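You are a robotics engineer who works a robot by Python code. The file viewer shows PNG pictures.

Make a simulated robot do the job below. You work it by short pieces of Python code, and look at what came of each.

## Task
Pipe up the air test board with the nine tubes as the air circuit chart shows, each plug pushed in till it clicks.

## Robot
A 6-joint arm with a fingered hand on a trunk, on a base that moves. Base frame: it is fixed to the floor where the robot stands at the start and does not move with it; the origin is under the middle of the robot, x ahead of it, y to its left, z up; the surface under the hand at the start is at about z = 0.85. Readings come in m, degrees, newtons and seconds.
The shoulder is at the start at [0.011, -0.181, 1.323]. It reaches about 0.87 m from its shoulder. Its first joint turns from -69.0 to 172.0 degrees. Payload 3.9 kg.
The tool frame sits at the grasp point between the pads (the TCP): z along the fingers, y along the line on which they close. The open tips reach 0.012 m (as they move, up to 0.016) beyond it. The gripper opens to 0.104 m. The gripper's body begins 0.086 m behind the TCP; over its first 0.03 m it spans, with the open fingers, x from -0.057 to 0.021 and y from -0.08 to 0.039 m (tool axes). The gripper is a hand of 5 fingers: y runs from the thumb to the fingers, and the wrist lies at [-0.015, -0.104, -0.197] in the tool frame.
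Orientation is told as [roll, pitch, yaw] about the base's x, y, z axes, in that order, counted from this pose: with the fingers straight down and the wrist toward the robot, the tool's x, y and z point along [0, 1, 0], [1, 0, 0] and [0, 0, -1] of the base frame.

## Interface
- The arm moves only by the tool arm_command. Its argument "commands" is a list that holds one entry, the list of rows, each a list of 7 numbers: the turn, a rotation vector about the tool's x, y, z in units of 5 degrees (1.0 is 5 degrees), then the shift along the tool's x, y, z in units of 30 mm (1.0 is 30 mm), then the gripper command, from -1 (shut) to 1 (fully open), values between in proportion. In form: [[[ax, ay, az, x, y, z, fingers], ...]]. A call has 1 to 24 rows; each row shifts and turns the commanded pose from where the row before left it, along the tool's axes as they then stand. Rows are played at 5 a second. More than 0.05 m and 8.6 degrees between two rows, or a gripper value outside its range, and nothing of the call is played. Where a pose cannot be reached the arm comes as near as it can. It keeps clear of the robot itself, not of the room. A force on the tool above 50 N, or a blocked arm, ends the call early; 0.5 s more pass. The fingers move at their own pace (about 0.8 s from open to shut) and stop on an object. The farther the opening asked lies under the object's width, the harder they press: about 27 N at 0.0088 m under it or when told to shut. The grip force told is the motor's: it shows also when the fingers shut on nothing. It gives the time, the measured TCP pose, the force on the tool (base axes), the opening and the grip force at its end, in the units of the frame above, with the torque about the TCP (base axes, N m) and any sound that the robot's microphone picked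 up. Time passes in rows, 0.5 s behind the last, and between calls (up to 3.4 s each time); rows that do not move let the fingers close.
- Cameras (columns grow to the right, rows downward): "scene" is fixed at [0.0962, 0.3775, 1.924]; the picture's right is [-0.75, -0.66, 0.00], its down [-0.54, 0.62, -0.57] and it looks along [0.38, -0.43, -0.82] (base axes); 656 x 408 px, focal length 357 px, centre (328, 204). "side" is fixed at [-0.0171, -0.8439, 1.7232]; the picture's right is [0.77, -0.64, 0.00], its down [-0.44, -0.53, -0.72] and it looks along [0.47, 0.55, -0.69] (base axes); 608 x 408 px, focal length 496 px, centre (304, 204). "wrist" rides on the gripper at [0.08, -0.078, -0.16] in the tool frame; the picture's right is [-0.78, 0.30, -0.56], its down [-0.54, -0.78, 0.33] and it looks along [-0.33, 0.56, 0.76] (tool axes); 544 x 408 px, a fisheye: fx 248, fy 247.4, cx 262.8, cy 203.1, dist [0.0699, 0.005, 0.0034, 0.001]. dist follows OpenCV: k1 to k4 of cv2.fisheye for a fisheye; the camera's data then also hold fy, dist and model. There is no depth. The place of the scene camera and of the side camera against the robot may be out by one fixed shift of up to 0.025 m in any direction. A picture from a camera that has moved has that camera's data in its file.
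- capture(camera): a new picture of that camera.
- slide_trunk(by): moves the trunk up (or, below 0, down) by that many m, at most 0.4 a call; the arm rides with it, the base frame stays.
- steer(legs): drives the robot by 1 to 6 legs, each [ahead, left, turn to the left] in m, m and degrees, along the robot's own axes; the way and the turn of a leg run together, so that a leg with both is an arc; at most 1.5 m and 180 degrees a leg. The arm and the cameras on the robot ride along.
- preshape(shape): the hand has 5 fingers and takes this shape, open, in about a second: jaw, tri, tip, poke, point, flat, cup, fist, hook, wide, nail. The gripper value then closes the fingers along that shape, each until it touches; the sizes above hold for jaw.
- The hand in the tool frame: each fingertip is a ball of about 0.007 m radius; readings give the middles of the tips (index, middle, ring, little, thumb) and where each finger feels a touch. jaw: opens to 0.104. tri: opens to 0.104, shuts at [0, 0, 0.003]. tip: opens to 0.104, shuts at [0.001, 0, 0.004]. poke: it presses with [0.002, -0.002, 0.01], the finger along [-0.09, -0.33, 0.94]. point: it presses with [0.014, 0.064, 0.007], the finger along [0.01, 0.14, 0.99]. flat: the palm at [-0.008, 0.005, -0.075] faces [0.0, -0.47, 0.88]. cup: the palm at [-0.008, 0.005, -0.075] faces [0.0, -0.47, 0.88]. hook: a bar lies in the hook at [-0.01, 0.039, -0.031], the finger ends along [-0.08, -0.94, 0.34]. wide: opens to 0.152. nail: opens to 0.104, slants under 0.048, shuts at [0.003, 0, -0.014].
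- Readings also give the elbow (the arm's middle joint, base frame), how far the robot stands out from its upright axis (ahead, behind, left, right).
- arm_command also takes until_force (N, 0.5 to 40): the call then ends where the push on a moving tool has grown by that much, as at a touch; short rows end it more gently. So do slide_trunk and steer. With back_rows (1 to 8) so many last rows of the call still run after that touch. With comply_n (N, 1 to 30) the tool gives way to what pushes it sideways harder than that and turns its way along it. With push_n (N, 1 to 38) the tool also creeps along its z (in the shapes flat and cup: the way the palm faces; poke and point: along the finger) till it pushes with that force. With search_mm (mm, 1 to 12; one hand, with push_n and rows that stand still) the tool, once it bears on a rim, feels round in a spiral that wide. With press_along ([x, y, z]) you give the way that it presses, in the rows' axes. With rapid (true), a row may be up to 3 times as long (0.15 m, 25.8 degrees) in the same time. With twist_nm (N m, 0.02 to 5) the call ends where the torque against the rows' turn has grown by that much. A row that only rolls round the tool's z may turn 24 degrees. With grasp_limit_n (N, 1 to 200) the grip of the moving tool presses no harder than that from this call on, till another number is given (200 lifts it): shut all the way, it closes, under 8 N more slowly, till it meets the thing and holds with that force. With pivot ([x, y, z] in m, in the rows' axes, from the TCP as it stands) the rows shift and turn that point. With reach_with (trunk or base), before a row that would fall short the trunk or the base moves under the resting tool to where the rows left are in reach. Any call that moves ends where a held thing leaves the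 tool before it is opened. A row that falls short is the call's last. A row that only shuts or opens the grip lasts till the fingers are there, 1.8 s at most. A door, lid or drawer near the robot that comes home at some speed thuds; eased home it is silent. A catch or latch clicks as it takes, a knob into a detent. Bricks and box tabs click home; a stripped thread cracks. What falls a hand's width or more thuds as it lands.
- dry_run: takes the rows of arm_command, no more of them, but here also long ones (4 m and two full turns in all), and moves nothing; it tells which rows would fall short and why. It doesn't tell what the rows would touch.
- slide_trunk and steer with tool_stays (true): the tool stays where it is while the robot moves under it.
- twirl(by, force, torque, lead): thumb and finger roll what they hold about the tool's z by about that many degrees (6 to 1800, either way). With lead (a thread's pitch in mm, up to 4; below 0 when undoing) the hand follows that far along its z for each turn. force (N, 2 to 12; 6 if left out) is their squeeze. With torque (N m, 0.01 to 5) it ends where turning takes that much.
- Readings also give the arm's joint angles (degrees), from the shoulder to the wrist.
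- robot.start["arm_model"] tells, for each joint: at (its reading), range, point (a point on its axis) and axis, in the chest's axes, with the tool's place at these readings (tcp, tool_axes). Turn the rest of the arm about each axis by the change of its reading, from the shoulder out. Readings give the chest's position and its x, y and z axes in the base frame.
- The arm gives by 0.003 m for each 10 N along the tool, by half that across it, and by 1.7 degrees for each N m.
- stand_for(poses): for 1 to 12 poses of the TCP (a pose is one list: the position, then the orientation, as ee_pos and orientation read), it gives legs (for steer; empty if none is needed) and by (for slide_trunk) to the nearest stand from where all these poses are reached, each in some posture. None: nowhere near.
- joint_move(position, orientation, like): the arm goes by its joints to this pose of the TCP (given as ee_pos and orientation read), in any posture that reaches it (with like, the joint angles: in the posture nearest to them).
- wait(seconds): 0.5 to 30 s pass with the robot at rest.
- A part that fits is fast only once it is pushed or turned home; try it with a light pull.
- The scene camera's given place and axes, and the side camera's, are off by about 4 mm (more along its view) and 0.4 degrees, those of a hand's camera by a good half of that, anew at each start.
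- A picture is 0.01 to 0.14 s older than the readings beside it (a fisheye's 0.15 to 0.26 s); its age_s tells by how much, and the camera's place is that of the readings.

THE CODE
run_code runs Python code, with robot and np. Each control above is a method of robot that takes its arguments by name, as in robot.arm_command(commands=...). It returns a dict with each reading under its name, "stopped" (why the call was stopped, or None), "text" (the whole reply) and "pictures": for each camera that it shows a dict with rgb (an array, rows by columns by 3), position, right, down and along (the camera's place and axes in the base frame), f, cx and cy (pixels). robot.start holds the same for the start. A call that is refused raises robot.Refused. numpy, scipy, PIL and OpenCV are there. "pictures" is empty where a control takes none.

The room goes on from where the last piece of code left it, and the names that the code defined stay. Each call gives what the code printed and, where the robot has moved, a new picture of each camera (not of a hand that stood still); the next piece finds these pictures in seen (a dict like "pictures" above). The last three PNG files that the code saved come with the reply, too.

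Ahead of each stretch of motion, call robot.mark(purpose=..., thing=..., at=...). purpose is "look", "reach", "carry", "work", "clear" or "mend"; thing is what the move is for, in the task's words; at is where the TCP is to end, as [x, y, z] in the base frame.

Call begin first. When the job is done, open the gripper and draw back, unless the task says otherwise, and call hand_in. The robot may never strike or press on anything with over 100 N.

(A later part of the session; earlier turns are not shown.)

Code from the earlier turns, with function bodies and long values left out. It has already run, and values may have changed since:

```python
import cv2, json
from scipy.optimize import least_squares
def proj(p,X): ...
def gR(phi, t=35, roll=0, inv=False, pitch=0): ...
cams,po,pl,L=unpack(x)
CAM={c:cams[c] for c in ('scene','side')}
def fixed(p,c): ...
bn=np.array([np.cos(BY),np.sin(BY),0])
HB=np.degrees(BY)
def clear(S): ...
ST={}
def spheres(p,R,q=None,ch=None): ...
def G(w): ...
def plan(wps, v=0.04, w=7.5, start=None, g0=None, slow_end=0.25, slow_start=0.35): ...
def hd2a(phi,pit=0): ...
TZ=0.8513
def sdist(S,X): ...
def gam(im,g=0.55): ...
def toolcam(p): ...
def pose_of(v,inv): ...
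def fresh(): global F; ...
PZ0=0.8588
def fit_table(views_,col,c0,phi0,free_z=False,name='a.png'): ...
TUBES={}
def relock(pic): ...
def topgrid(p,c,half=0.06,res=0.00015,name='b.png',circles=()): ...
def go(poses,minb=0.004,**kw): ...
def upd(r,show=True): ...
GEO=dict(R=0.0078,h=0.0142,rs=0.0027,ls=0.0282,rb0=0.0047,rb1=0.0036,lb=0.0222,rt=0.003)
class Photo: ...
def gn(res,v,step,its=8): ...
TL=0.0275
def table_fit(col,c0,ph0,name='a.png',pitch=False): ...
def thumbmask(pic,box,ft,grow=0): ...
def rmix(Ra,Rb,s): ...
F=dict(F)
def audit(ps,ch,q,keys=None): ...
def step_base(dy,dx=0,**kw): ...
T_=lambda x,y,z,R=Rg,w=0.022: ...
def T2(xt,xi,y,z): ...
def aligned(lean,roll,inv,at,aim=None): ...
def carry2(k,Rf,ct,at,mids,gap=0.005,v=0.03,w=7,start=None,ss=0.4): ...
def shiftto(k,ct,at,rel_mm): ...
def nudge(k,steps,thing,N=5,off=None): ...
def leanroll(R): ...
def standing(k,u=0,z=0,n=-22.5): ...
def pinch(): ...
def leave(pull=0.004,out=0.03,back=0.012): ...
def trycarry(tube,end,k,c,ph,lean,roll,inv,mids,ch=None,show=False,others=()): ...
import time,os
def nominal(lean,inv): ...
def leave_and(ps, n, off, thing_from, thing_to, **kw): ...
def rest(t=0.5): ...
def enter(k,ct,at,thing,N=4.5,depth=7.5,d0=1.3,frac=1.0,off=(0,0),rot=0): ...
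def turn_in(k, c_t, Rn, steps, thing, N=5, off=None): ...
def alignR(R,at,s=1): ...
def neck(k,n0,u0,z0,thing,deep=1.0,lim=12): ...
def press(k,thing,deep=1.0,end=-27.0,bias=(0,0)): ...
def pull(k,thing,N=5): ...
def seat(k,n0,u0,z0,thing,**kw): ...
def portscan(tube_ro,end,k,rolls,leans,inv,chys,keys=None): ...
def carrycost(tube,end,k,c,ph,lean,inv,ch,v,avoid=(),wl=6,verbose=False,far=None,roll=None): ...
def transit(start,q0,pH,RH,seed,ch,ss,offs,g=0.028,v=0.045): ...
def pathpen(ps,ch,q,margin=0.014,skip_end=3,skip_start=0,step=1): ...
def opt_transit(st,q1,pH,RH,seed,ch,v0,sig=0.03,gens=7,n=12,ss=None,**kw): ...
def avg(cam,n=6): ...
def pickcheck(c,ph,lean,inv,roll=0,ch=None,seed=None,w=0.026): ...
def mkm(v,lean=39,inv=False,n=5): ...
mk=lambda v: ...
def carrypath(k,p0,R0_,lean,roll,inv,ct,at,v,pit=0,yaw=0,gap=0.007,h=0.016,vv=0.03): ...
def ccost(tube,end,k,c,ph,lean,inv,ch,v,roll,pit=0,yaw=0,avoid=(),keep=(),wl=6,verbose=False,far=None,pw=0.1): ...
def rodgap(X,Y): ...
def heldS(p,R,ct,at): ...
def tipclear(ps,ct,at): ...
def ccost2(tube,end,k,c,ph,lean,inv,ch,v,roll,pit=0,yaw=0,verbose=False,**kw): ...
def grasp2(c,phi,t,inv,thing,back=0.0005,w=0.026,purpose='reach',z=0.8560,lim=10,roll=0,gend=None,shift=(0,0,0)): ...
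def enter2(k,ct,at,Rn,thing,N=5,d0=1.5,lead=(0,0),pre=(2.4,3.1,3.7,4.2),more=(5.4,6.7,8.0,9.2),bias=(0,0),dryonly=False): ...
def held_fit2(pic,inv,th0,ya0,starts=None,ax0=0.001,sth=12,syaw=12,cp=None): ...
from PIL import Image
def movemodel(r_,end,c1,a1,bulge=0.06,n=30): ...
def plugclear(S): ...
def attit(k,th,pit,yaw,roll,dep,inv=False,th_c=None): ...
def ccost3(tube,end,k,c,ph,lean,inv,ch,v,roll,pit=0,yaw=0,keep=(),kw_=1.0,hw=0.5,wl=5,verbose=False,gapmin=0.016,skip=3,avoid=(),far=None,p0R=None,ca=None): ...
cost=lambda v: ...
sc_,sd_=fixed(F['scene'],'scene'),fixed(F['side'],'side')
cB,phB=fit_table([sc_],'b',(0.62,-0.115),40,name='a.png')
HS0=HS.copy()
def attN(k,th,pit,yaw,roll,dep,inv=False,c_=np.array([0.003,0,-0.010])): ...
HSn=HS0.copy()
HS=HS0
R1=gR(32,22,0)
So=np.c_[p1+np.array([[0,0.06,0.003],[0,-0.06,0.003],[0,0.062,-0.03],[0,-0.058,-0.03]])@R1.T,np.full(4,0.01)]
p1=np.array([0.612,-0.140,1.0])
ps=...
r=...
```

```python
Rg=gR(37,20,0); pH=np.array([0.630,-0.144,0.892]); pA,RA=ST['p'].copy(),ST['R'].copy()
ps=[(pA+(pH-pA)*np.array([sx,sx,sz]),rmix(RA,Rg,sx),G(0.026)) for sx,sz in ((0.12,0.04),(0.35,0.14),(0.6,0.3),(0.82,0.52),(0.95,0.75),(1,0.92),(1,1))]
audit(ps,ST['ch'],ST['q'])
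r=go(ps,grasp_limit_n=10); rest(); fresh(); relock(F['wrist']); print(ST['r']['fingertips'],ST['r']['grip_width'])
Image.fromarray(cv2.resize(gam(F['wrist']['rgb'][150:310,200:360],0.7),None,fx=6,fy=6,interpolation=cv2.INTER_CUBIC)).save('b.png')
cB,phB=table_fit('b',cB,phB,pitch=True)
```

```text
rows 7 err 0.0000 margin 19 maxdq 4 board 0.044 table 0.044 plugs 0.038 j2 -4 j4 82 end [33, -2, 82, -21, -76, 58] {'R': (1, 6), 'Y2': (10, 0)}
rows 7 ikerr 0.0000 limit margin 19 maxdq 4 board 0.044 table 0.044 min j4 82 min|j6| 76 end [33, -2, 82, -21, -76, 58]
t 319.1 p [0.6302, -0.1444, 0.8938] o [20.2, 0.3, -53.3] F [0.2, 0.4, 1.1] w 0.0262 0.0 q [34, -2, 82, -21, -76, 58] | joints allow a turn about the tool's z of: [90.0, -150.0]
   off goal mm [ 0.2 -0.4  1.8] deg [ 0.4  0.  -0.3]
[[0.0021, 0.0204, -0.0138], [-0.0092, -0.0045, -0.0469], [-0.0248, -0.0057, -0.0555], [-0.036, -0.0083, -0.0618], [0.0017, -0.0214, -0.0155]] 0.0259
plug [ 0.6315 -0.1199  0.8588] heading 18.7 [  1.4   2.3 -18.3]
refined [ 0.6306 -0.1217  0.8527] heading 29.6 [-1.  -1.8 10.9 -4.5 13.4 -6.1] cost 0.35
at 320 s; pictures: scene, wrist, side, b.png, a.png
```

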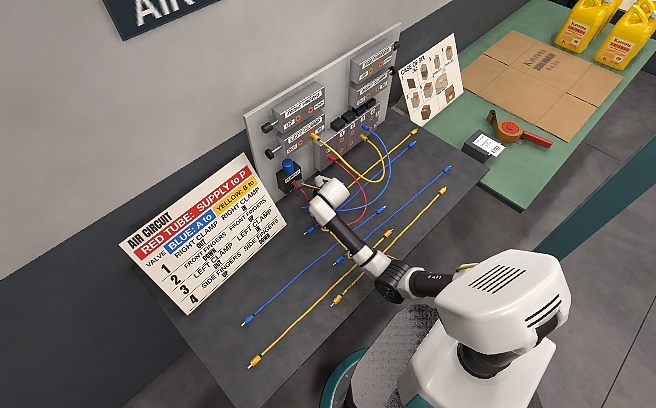

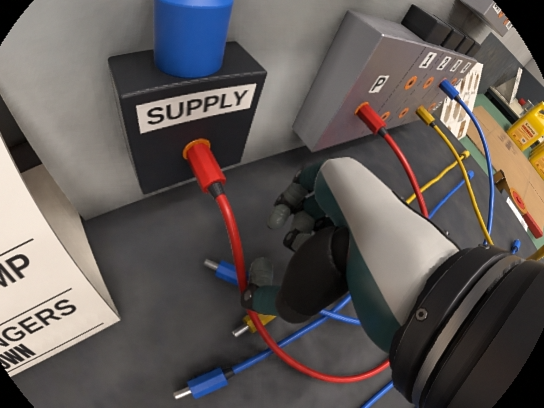

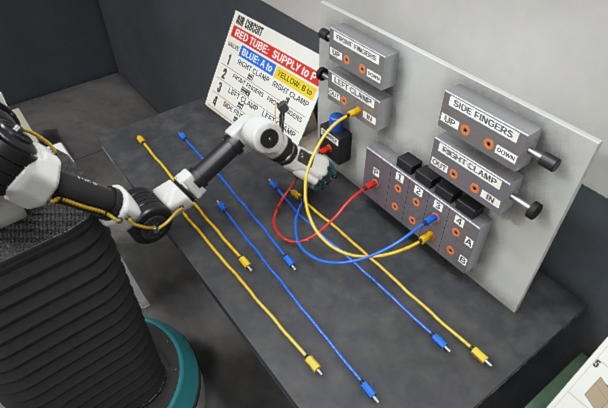

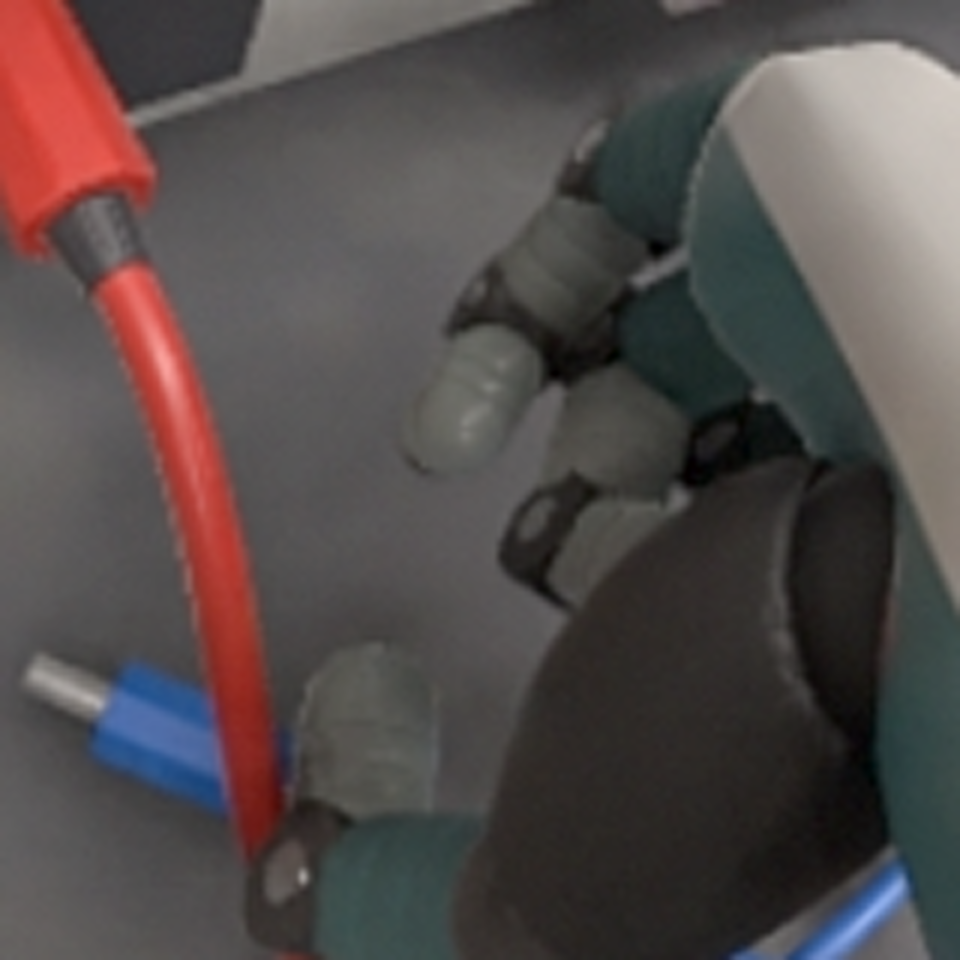

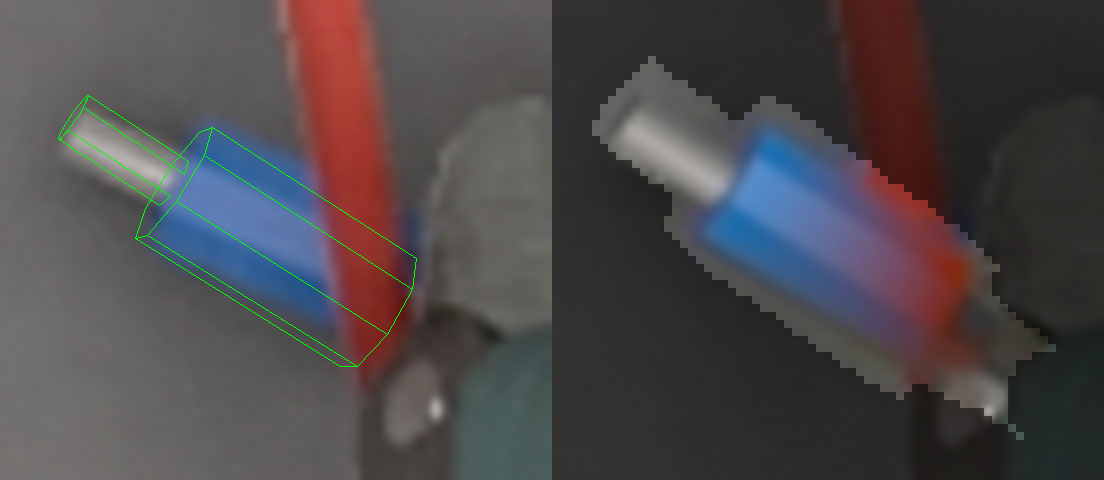

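```python
tc=toolcam(F['wrist'])
def backp(tc,uv,x):
    s=least_squares(lambda v:proj(tc,np.array([x,v[0],v[1]]))[0]-uv,[0,-0.02]); return np.r_[x,s.x]
P6=lambda u,v:np.array([u/6+200-0.42,v/6+150-0.42])
for nm,uv,x in [('thumb IP',P6(285,878),0.009),('index DIP',P6(480,295),0.009),('index PIP',P6(592,145),0.011),('middle DIP',P6(535,520),-0.004),('middle?',P6(715,440),-0.022),('index end',P6(430,470),0.002),('thumb end',P6(378,643),0.002)]:
    print(nm,(backp(tc,uv,x)*1000).round(1))
im=cv2.resize(gam(F['wrist']['rgb'][150:310,200:360],0.55),None,fx=7,fy=7,interpolation=cv2.INTER_CUBIC)
def drawS(im,tc,S,x0,y0,s,col=(0,255,0)):
    for X in S:
        u=proj(tc,np.array(X[:3]))[0]; d=np.linalg.norm(X[:3]-tc['position']); cv2.circle(im,(int((u[0]-x0+0.5)*s),int((u[1]-y0+0.5)*s)),int(X[3]/d*248*s),col,1)
drawS(im,tc,HS[:18],200,150,7); drawS(im,tc,np.c_[np.array(ST['r']['fingertips']),np.full(5,0.007)],200,150,7,(255,0,255))
Image.fromarray(im).save('a.png')
u,v=proj(CAM['side'],ST['p'])[0]; Image.fromarray(cv2.resize(gam(F['side']['rgb'][int(v)-50:int(v)+30,int(u)-50:int(u)+30],0.6),None,fx=10,fy=10,interpolation=cv2.INTER_CUBIC)).save('b.png')
```

```text
thumb IP [  9.  -42.4 -18.9]
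index DIP [  9.   38.2 -17.5]
index PIP [ 11.   53.  -37.4]
middle DIP [ -4.    8.5 -25.2]
middle? [-22.   28.6 -33.4]
index end [ 2.  17.9 -6.7]
thumb end [ 2.  -8.3 -8.5]
at 320 s; pictures: a.png, b.png
```

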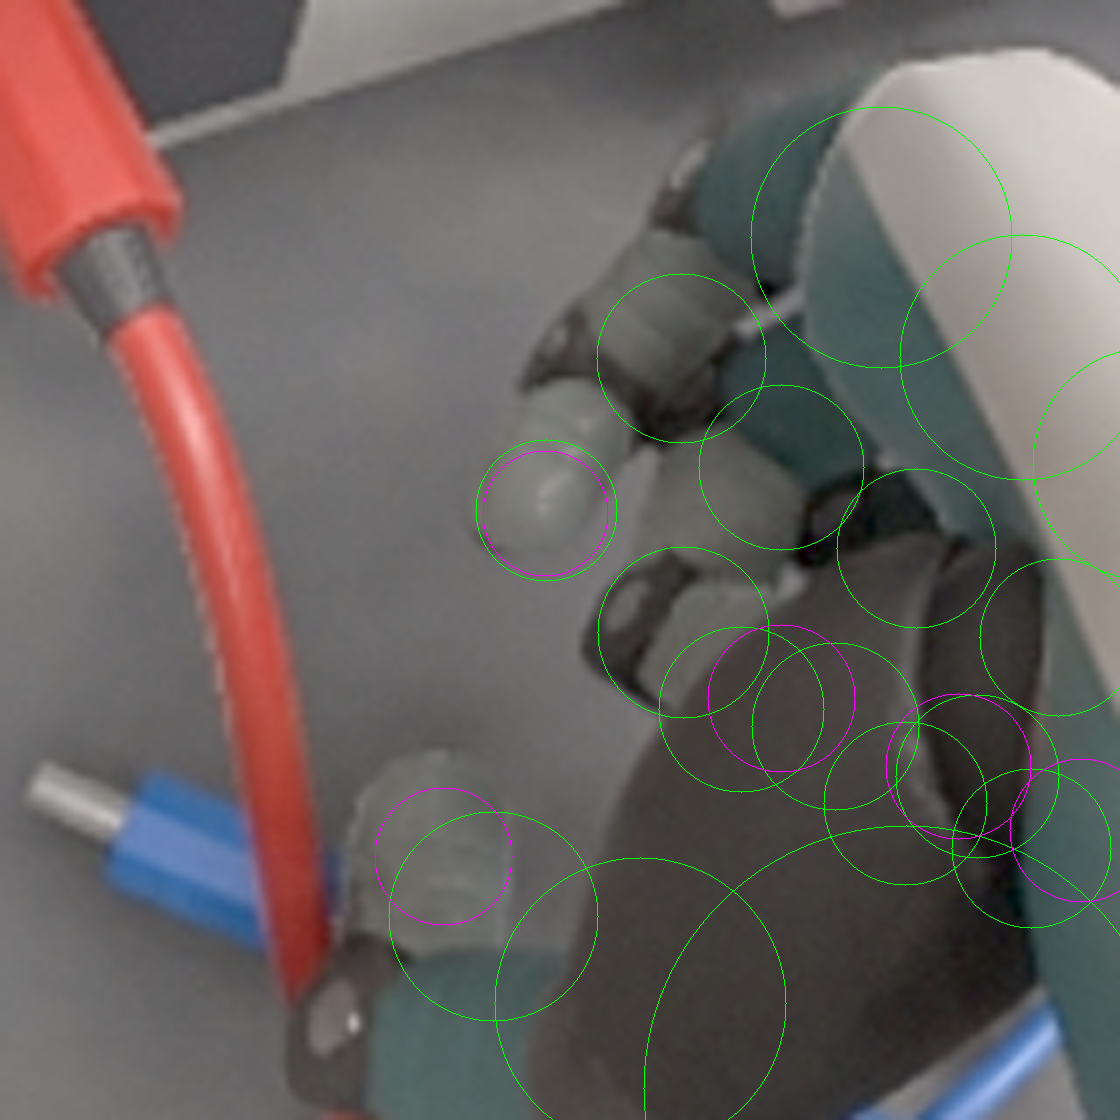

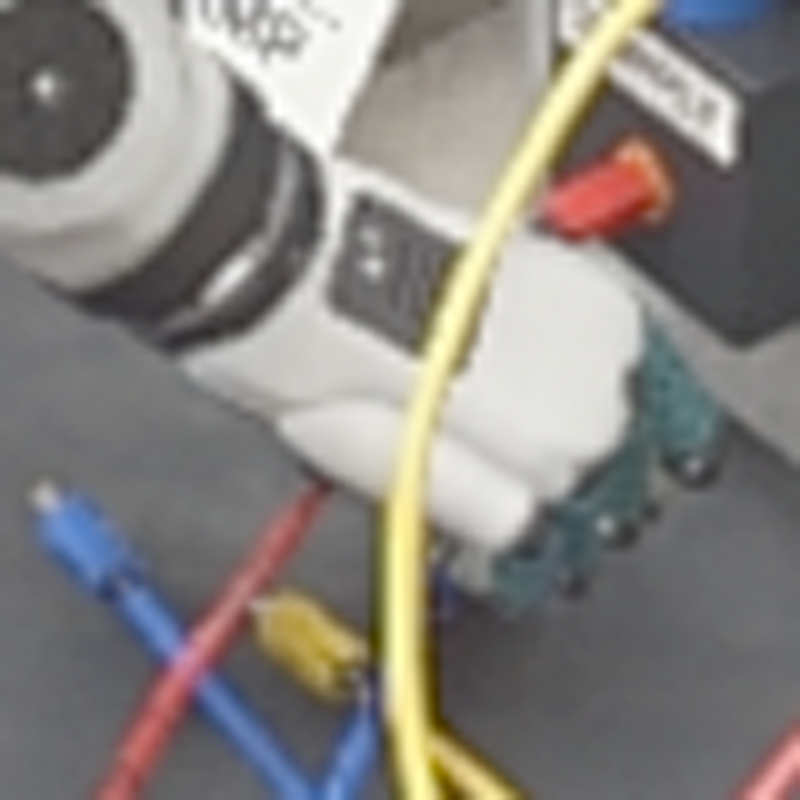

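```python
found={}
def scan(o,name,d=0):
    if d>3: return
    if isinstance(o,dict):
        if 'rgb' in o and isinstance(o['rgb'],np.ndarray) and o['rgb'].shape[1]==544: found.setdefault(id(o['rgb']),(name,o)); return
        for k,v in list(o.items())[:200]: scan(v,name+'.'+str(k),d+1)
    elif isinstance(o,(list,tuple)) and len(o)<200:
        for i,v in enumerate(o): scan(v,name+'[%d]'%i,d+1)
for n_,v in list(globals().items()):
    if not n_.startswith('__') and n_!='found': scan(v,n_)
print([(n_,np.round(o['position'],3).tolist()) for n_,o in found.values()])
ims=[]
for n_,o in found.values():
    c=cv2.resize(gam(o['rgb'][175:295,215:335],0.65),None,fx=3,fy=3,interpolation=cv2.INTER_CUBIC); cv2.putText(c,n_[:18],(5,20),0,0.6,(0,255,0),1); ims.append(c)
ims=ims[-20:]
while len(ims)%5: ims.append(ims[0]*0)
Image.fromarray(np.vstack([np.hstack(ims[i:i+5]) for i in range(0,len(ims),5)])).save('a.png')
import glob; print(os.getcwd(),glob.glob('*'))
```

```text
[('seen.wrist', [0.601, -0.07, 1.072]), ('P.wrist', [0.285, -0.169, 1.478]), ('C.wrist', [0.286, -0.17, 1.479]), ('cams.wrist', [0.636, -0.096, 1.138]), ('WV[1].pic', [0.286, -0.22, 1.389]), ('WV[2].pic', [0.409, -0.382, 1.137]), ('WV[3].pic', [0.501, -0.458, 1.032]), ('WV[4].pic', [0.548, -0.477, 0.938]), ('WV[5].pic', [0.399, -0.396, 1.074]), ('WV[6].pic', [0.469, -0.354, 1.015]), ('WV[7].pic', [0.563, -0.178, 1.06]), ('WV[8].pic', [0.494, -0.094, 1.066]), ('WV[9].pic', [0.55, -0.187, 1.043]), ('WV[10].pic', [0.598, -0.086, 1.065]), ('seen1.wrist', [0.399, -0.396, 1.074]), ('w2', [0.469, -0.354, 1.015]), ('ws[0]', [0.469, -0.354, 1.015]), ('ws[1]', [0.469, -0.354, 1.015]), ('ws[2]', [0.469, -0.354, 1.015]), ('tc', [0.083, -0.077, -0.159]), ('wA', [0.514, -0.085, 1.039]), ('wB', [0.588, -0.149, 1.036]), ('W',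 [0.622, -0.372, 1.217]), ('F1.wrist', [0.625, -0.377, 1.214]), ('w_', [0.369, -0.347, 0.938])]
/workdir/runs/start0 ['now.json', 'a.png', 'c.png', 's.png', 'w.png', 'printed.txt', 'pics', 'b.png']
at 320 s; pictures: a.png
```

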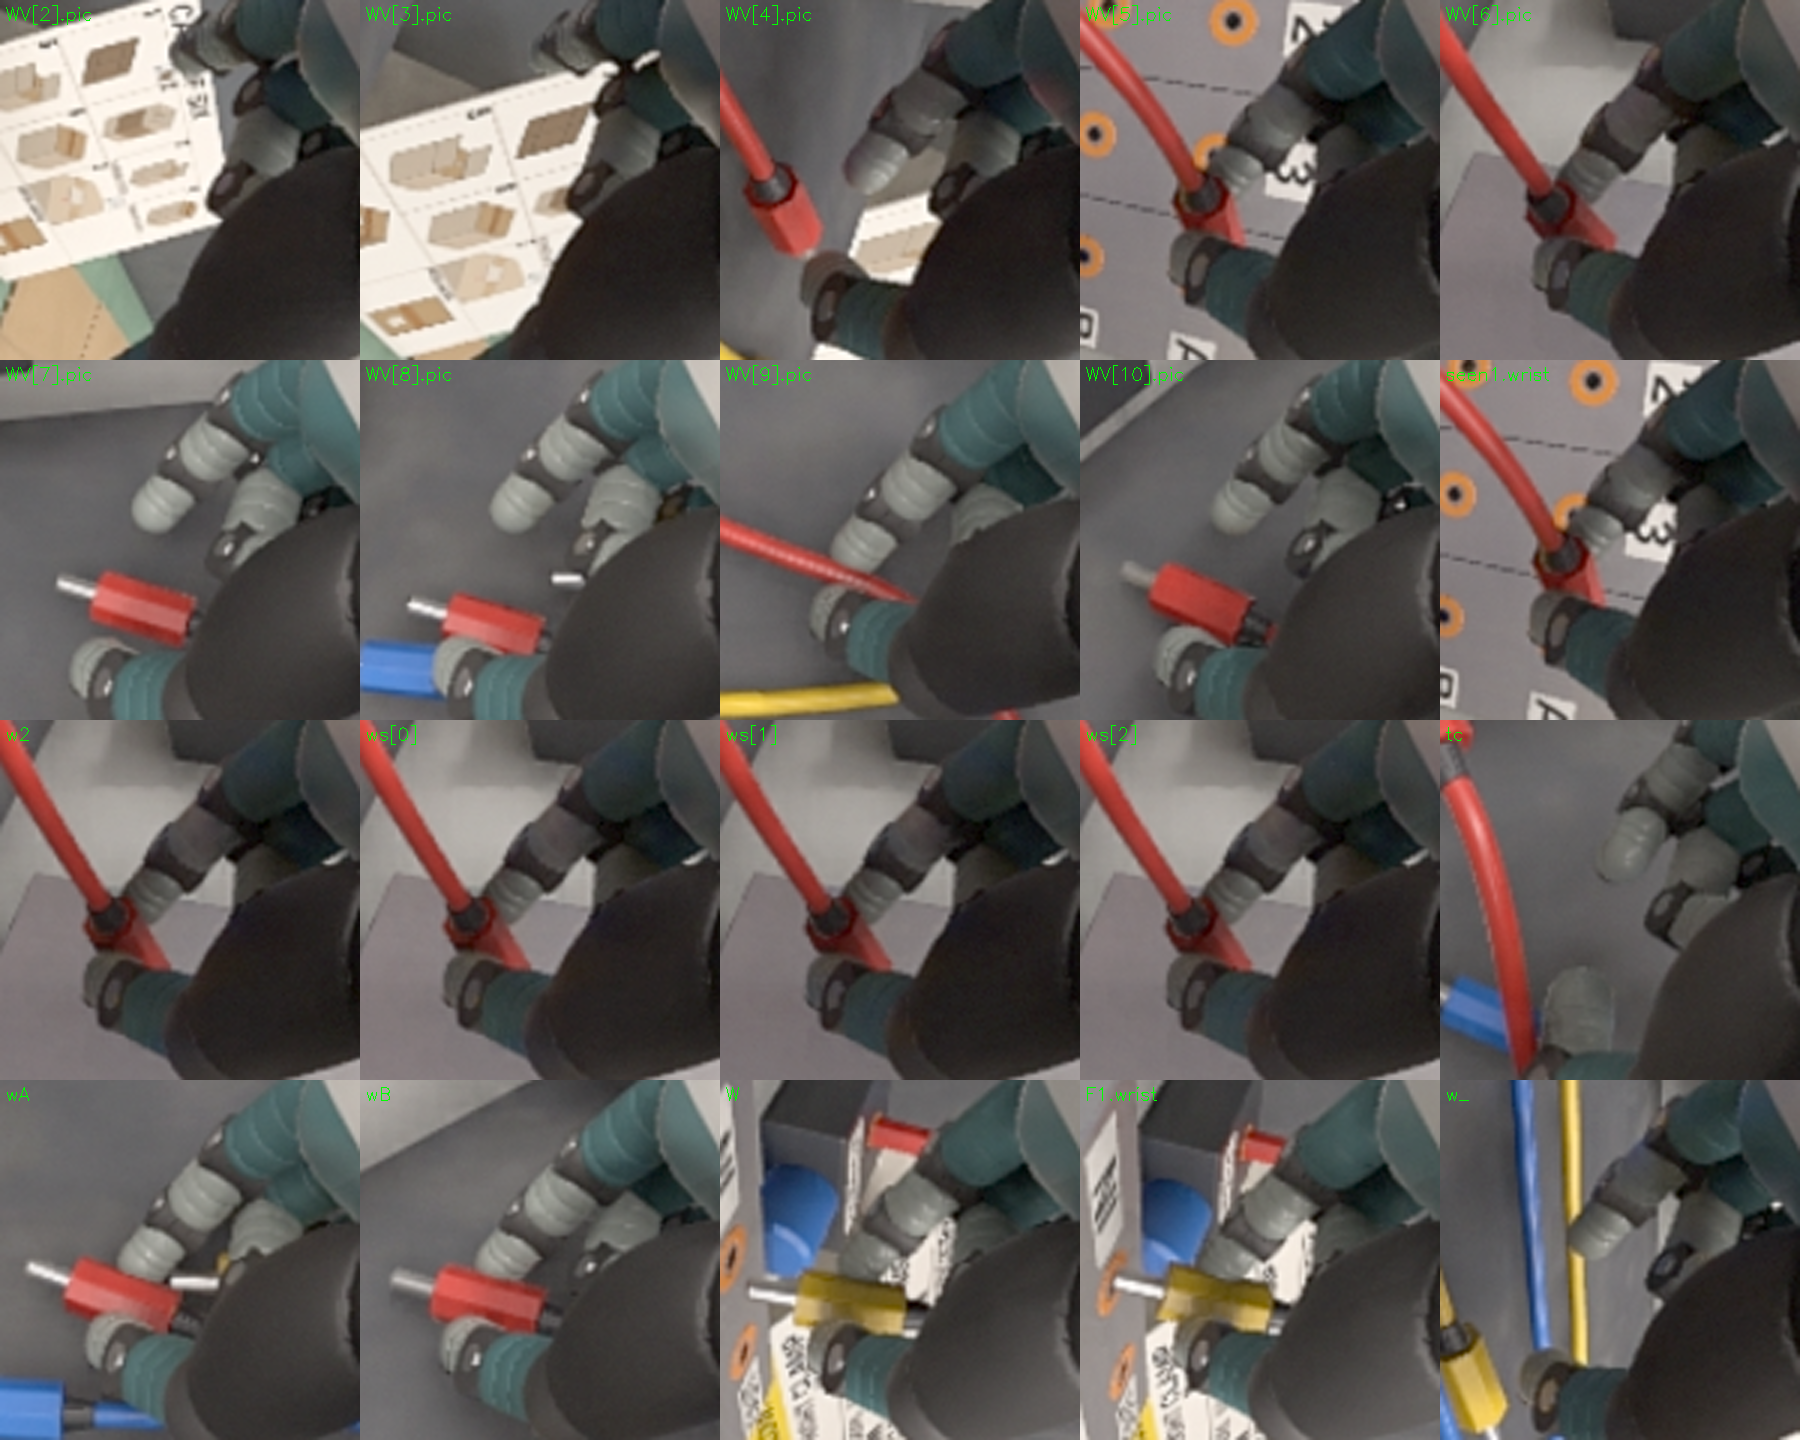

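```python
fs=sorted(glob.glob('pics/*.png')); print(len(fs),fs[:6],fs[-12:])
```

```text
605 ['pics/000_scene.png', 'pics/000_side.png', 'pics/000_wrist.png', 'pics/001_scene.png', 'pics/001_side.png', 'pics/001_wrist.png'] ['pics/589_scene.png', 'pics/589_side.png', 'pics/589_wrist.png', 'pics/593_scene.png', 'pics/593_side.png', 'pics/593_wrist.png', 'pics/597_scene.png', 'pics/598_side.png', 'pics/599_wrist.png', 'pics/600_scene.png', 'pics/600_side.png', 'pics/600_wrist.png']
at 320 s; pictures: none, as the robot has not moved
```

```python
fw=[f for f in fs if 'wrist' in f]; print(len(fw))
sel=[]; last=None
for f in fw:
    im=np.array(Image.open(f).convert('RGB'))
    if last is None or np.abs(im.astype(int)-last).mean()>4.5: sel.append((f,im))
    last=im.astype(int)
print(len(sel)); sel=sel[12:]
ims=[]
for f,im in sel:
    c=cv2.resize(gam(im[195:285,215:305],0.65),None,fx=2,fy=2,interpolation=cv2.INTER_CUBIC); cv2.putText(c,f[5:8],(3,14),0,0.5,(0,255,0),1); ims.append(c)
while len(ims)%10: ims.append(ims[0]*0)
Image.fromarray(np.vstack([np.hstack(ims[i:i+10]) for i in range(0,len(ims),10)])).save('a.png')
```

```text
207
153
at 320 s; pictures: none, as the robot has not moved
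```

```python
h=(len(ims)//20)*10
Image.fromarray(np.vstack([np.hstack(ims[i:i+10]) for i in range(0,h,10)])).save('a.png')
Image.fromarray(np.vstack([np.hstack(ims[i:i+10]) for i in range(h,len(ims),10)])).save('b.png')
```

```text
at 320 s; pictures: a.png, b.png
```

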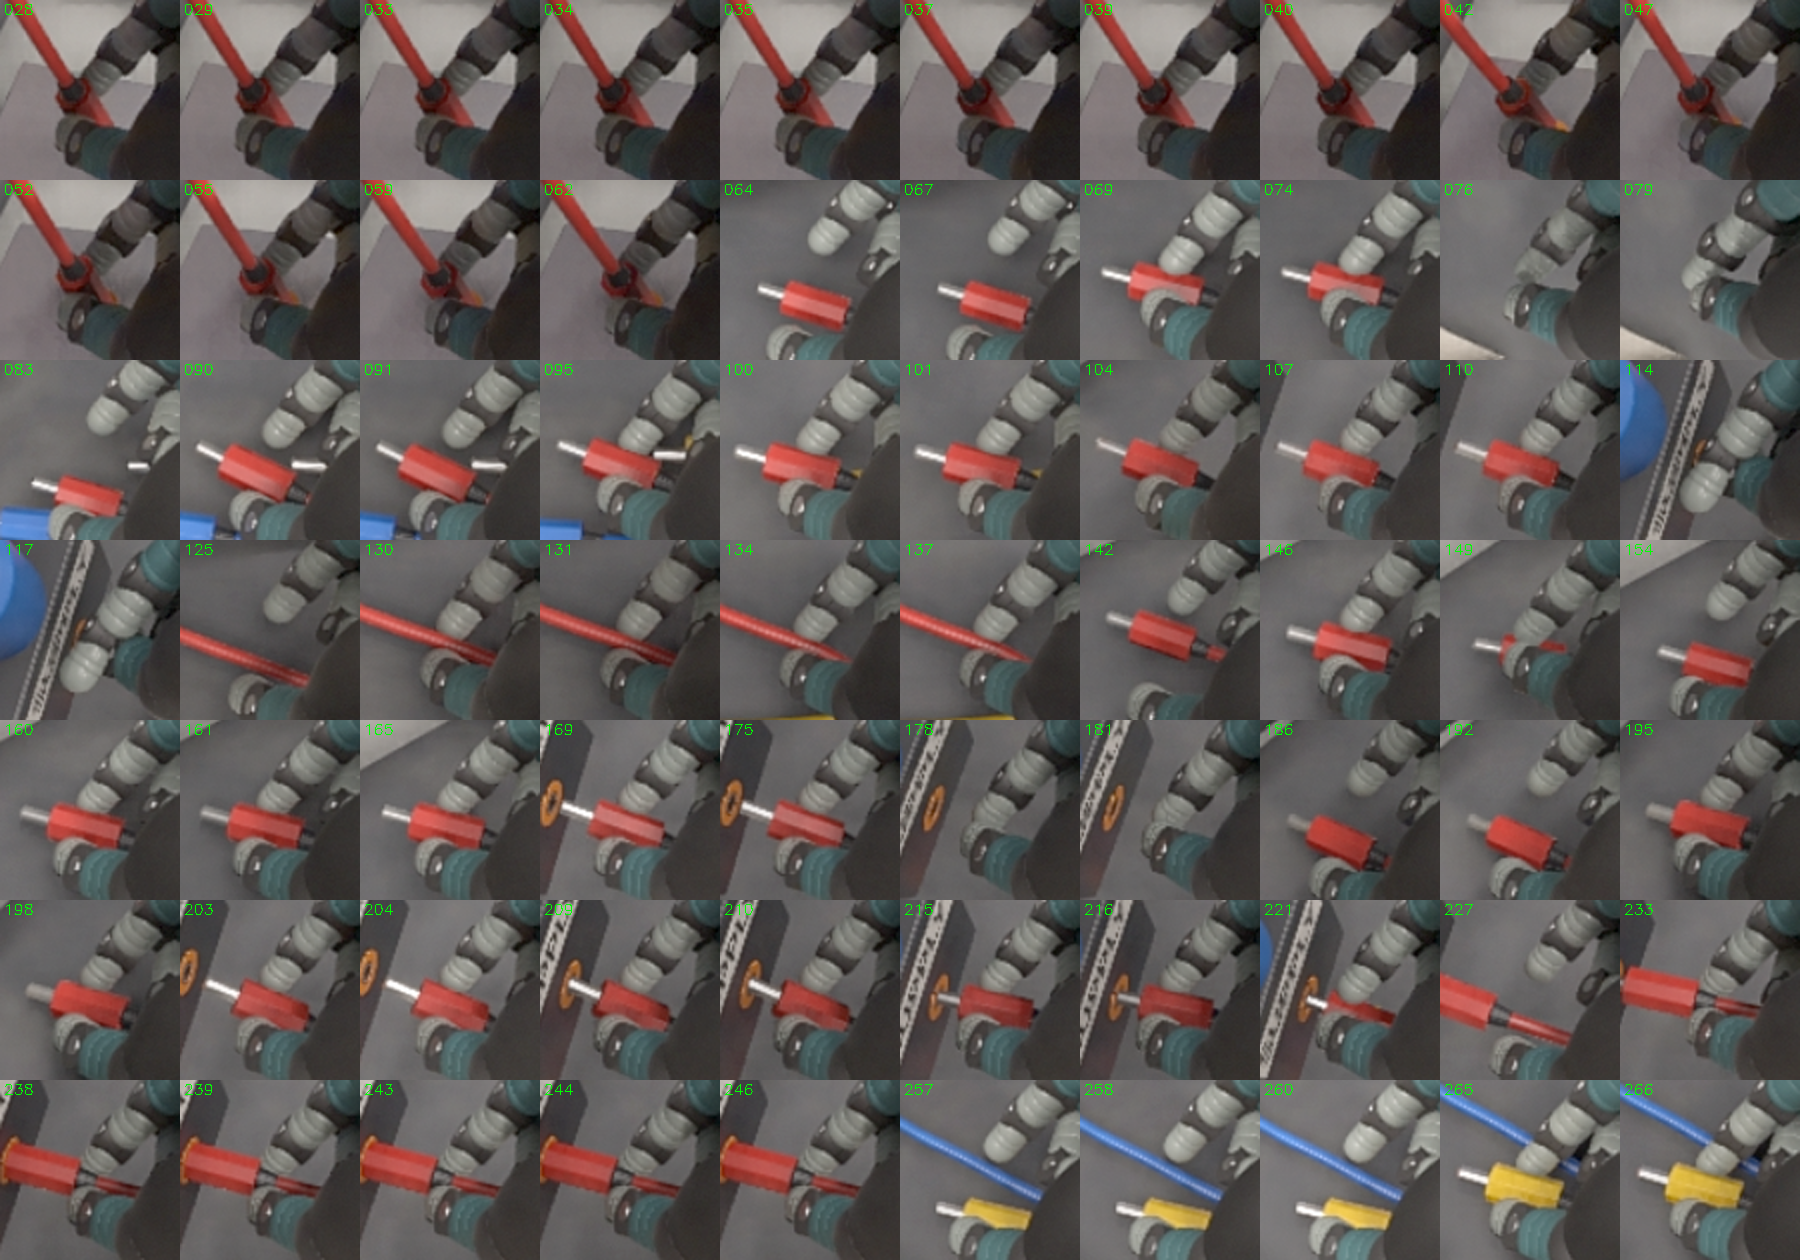

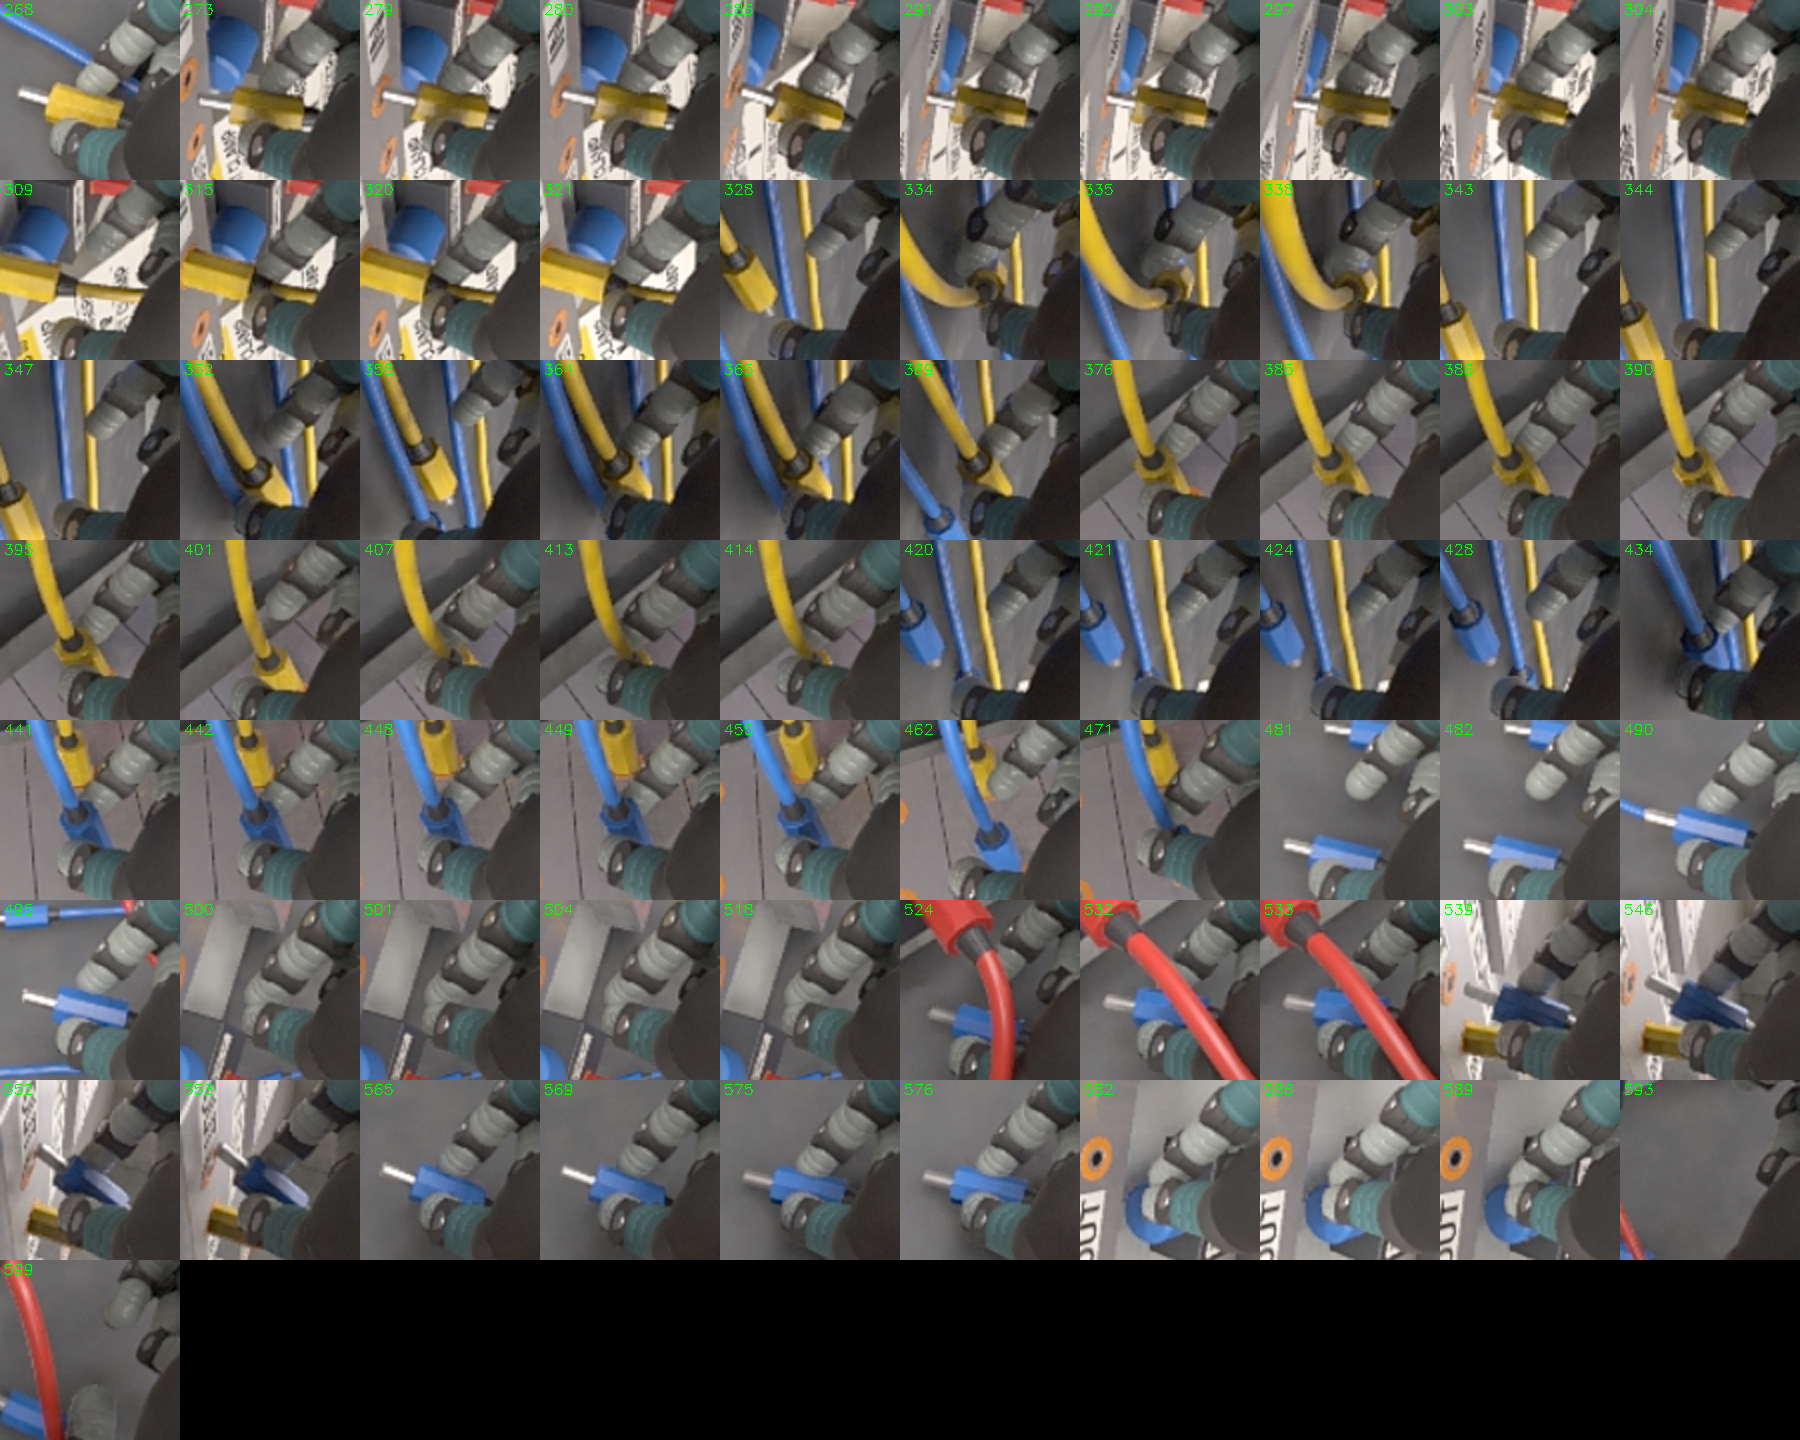

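```python
ims=[]
for n in (28,364,369,376,434,441,160,195,203,268,490,539,565,576,169):
    im=np.array(Image.open('pics/%03d_wrist.png'%n).convert('RGB'))
    c=cv2.resize(gam(im[210:282,220:292],0.55),None,fx=5,fy=5,interpolation=cv2.INTER_CUBIC); cv2.putText(c,str(n),(3,18),0,0.7,(0,255,0),2)
    c[::50,::5]=255; c[::5,::50]=255; ims.append(c)
Image.fromarray(np.vstack([np.hstack(ims[i:i+5]) for i in range(0,len(ims),5)])).save('a.png')
```

```text
at 320 s; pictures: a.png
```

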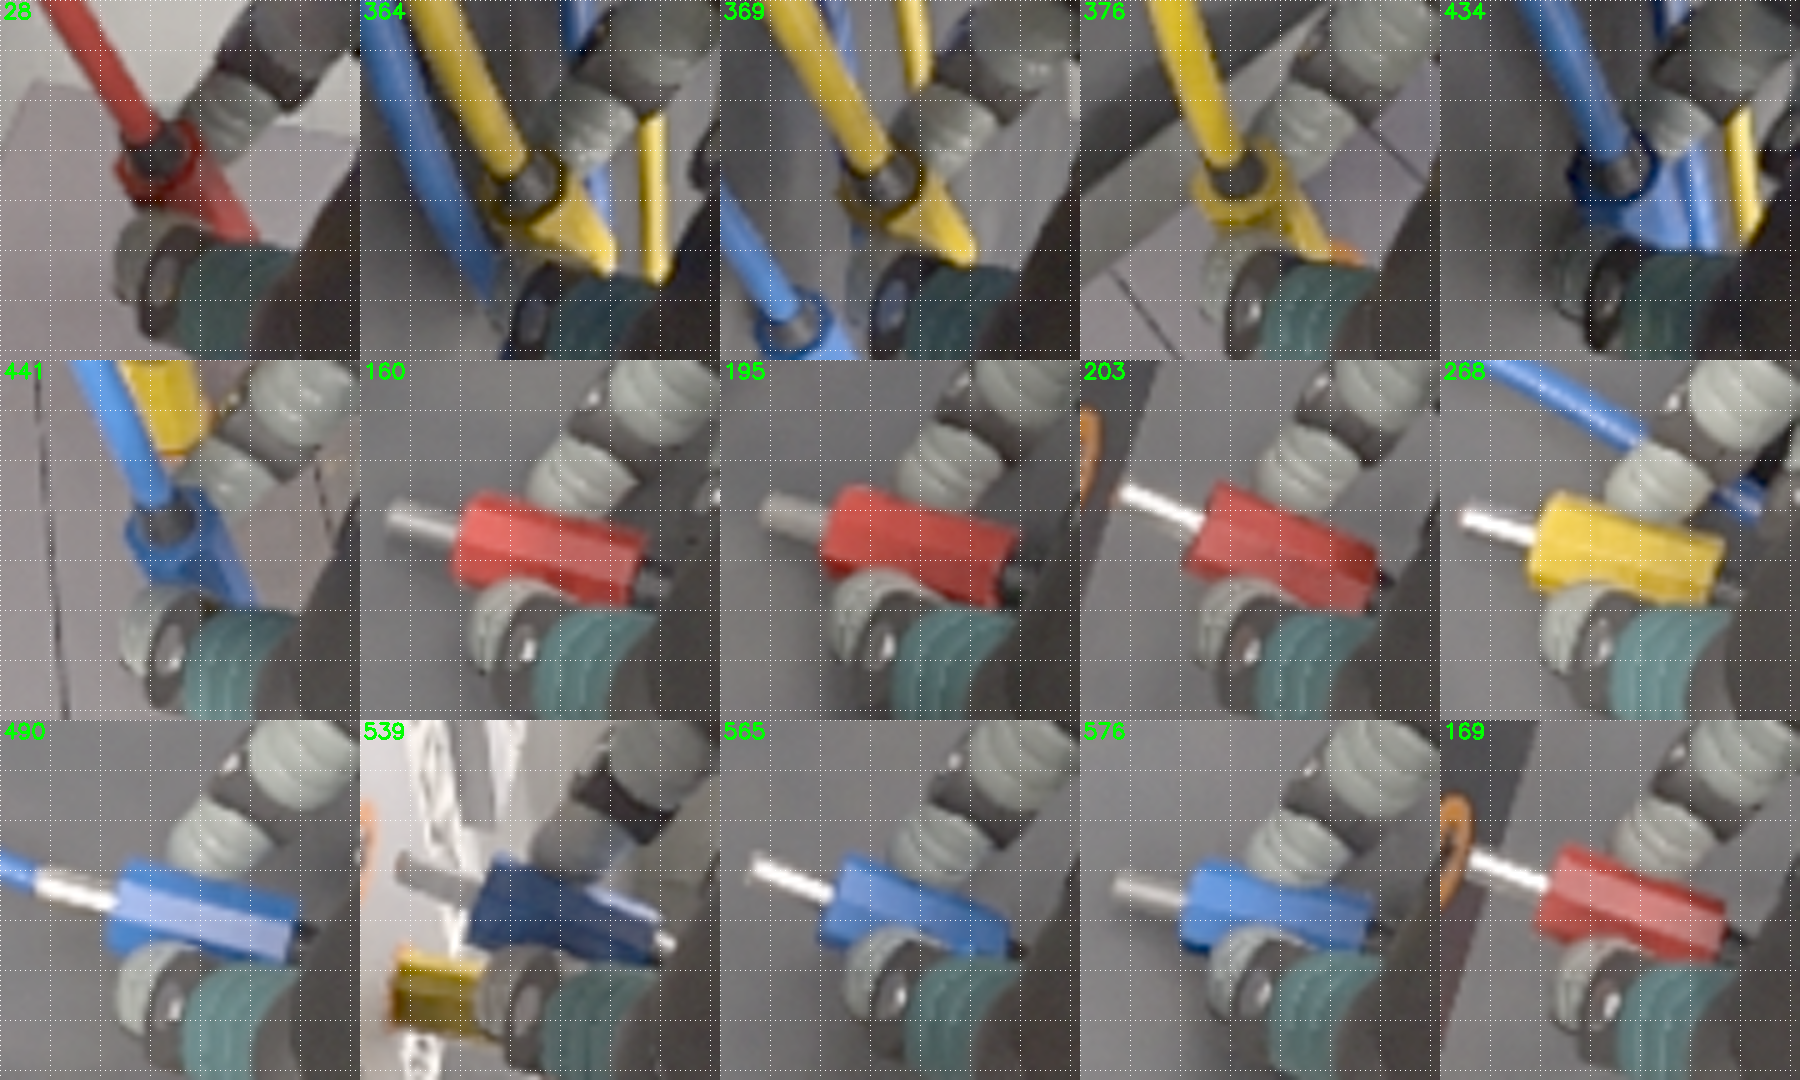

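```python
def oldpic(n):
    p=dict(F['wrist']); p['rgb']=np.array(Image.open('pics/%03d_wrist.png'%n).convert('RGB')); return p
def rollscan(n,inv,th0,ft,cp,rolls=(0,10,20,30,40,50)):
    pic=oldpic(n); tc=toolcam(pic); box=(228,214,286,272) if inv else (212,214,288,272); Ph=Photo(tc,box,thumbmask(pic,box,np.array(ft),0)); cp=np.array(cp)
    out=[]; v0=None
    for ro_ in rolls:
        def un(v): c,a=pose_of(v,inv); return c,a,ro_,GEO
        def res(v):
            c,a,r_,g=un(v); d=c-cp
            return np.r_[Ph.res(c,a,r_,g),(d@a)/0.003,d[1]/0.0006,(d-a*(d@a))/0.003,v[4]/8,(v[3]-th0)/10]
        if v0 is None:
            v=np.r_[cp*1000,th0,0]
            for k in range(2): Ph.prep(*un(v),dil=3); v,cs,_=gn(res,v,[0.2,0.15,0.25,1,0.6],its=6)
            v0=v; Ph.prep(*un(v),dil=3)
        v,cs,_=gn(res,v0.copy(),[0.2,0.15,0.25,1,0.6],its=8); out.append((cs,ro_,v,Ph.show(*un(v),sc=5)))
    b=min(out,key=lambda o:o[0]); print(n,[round(o[0]/b[0],2) for o in out],'roll',b[1],b[2].round(1)); return b[3]
ims=[]
for n,inv,th,ft,cp in [(376,True,45,(-0.002,-0.0148,0.002),(0,-0.002,0.003)),(369,True,45,(-0.002,-0.015,0.0026),(0,-0.002,0.003)),(441,True,45,(0.0006,-0.013,0.003),(0.0005,-0.0005,0.0035)),(28,True,40,(0.0006,-0.013,0.003),(0.0005,-0.0005,0.0035)),
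    (195,False,39,(0.002,-0.0134,0.0027),(0.0015,-0.0005,0.003)),(203,False,30,(0.001,-0.013,0.002),(0.001,0,0.003)),(160,False,39,(0.001,-0.0139,0.0033),(0.001,-0.001,0.004)),(169,False,30,(0.0003,-0.0132,0.0026),(0.001,-0.0005,0.004)),(268,False,35,(0.0008,-0.0149,0.003),(0.001,-0.0015,0.0035)),(490,False,37,(0.0004,-0.0146,0.004),(0.001,-0.001,0.0045)),(539,False,25,(0.0003,-0.0134,0.0034),(0.0005,-0.0006,0.004)),(569,False,22,(0.001,-0.0105,0.0028),(0.001,0,0.006))]:
    im=rollscan(n,inv,th,ft,cp); o=np.zeros((290,760,3),np.uint8); o[:im.shape[0],:im.shape[1]]=im; cv2.putText(o,str(n),(3,18),0,0.7,(0,255,0),2); ims.append(o[:,:640])
Image.fromarray(np.vstack([np.hstack(ims[i:i+3]) for i in range(0,len(ims),3)])).save('a.png')
```

```text
376 [np.float64(1.03), np.float64(1.08), np.float64(1.14), np.float64(1.09), np.float64(1.0), np.float64(1.05)] roll 40 [-1.  -2.6  6.7 38.1 -3.4]
369 [np.float64(1.0), np.float64(1.19), np.float64(1.26), np.float64(1.17), np.float64(1.0), np.float64(1.01)] roll 40 [-0.  -2.7  4.5 39.6 -0.3]
441 [np.float64(1.02), np.float64(1.17), np.float64(1.34), np.float64(1.23), np.float64(1.0), np.float64(1.13)] roll 40 [-0.4 -1.2  3.8 37.9 -4.9]
28 [np.float64(1.0), np.float64(1.1), np.float64(1.32), np.float64(1.27), np.float64(1.08), np.float64(1.01)] roll 0 [ 1.3 -0.5  3.5 35.3 -1.8]
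195 [np.float64(1.06), np.float64(1.04), np.float64(1.49), np.float64(1.82), np.float64(1.24), np.float64(1.0)] roll 50 [ 2.5 -0.3 -3.  45.1  4.1]
203 [np.float64(1.06), np.float64(1.0), np.float64(1.25), np.float64(1.24), np.float64(1.22), np.float64(1.03)] roll 10 [ 0.4  0.4  1.6 19.4 -0.6]
160 [np.float64(1.18), np.float64(2.04), np.float64(2.32), np.float64(1.46), np.float64(1.0), np.float64(1.55)] roll 40 [ 1.6 -0.4  2.1 39.9 -0. ]
169 [np.float64(1.31), np.float64(1.63), np.float64(2.41), np.float64(1.57), np.float64(1.0), np.float64(1.38)] roll 40 [ 0.7  0.8  3.6 30.7  1.6]
268 [np.float64(1.0), np.float64(1.23), np.float64(1.48), np.float64(1.54), np.float64(1.1), np.float64(1.07)] roll 0 [ 1.6 -0.4  3.2 36.2 -0.2]
490 [np.float64(1.63), np.float64(2.42), np.float64(3.22), np.float64(1.0), np.float64(1.34), np.float64(2.01)] roll 30 [-1.5  0.6  4.2 31.9 -2.9]
539 [np.float64(1.06), np.float64(1.0), np.float64(1.18), np.float64(1.22), np.float64(1.14), np.float64(1.04)] roll 10 [-0.2 -0.8  2.8 23.6 -2. ]
569 [np.float64(1.0), np.float64(1.1), np.float64(1.56), np.float64(1.45), np.float64(1.04), np.float64(1.09)] roll 0 [-1.7  1.2  7.5 25.2  0.1]
at 320 s; pictures: a.png
```

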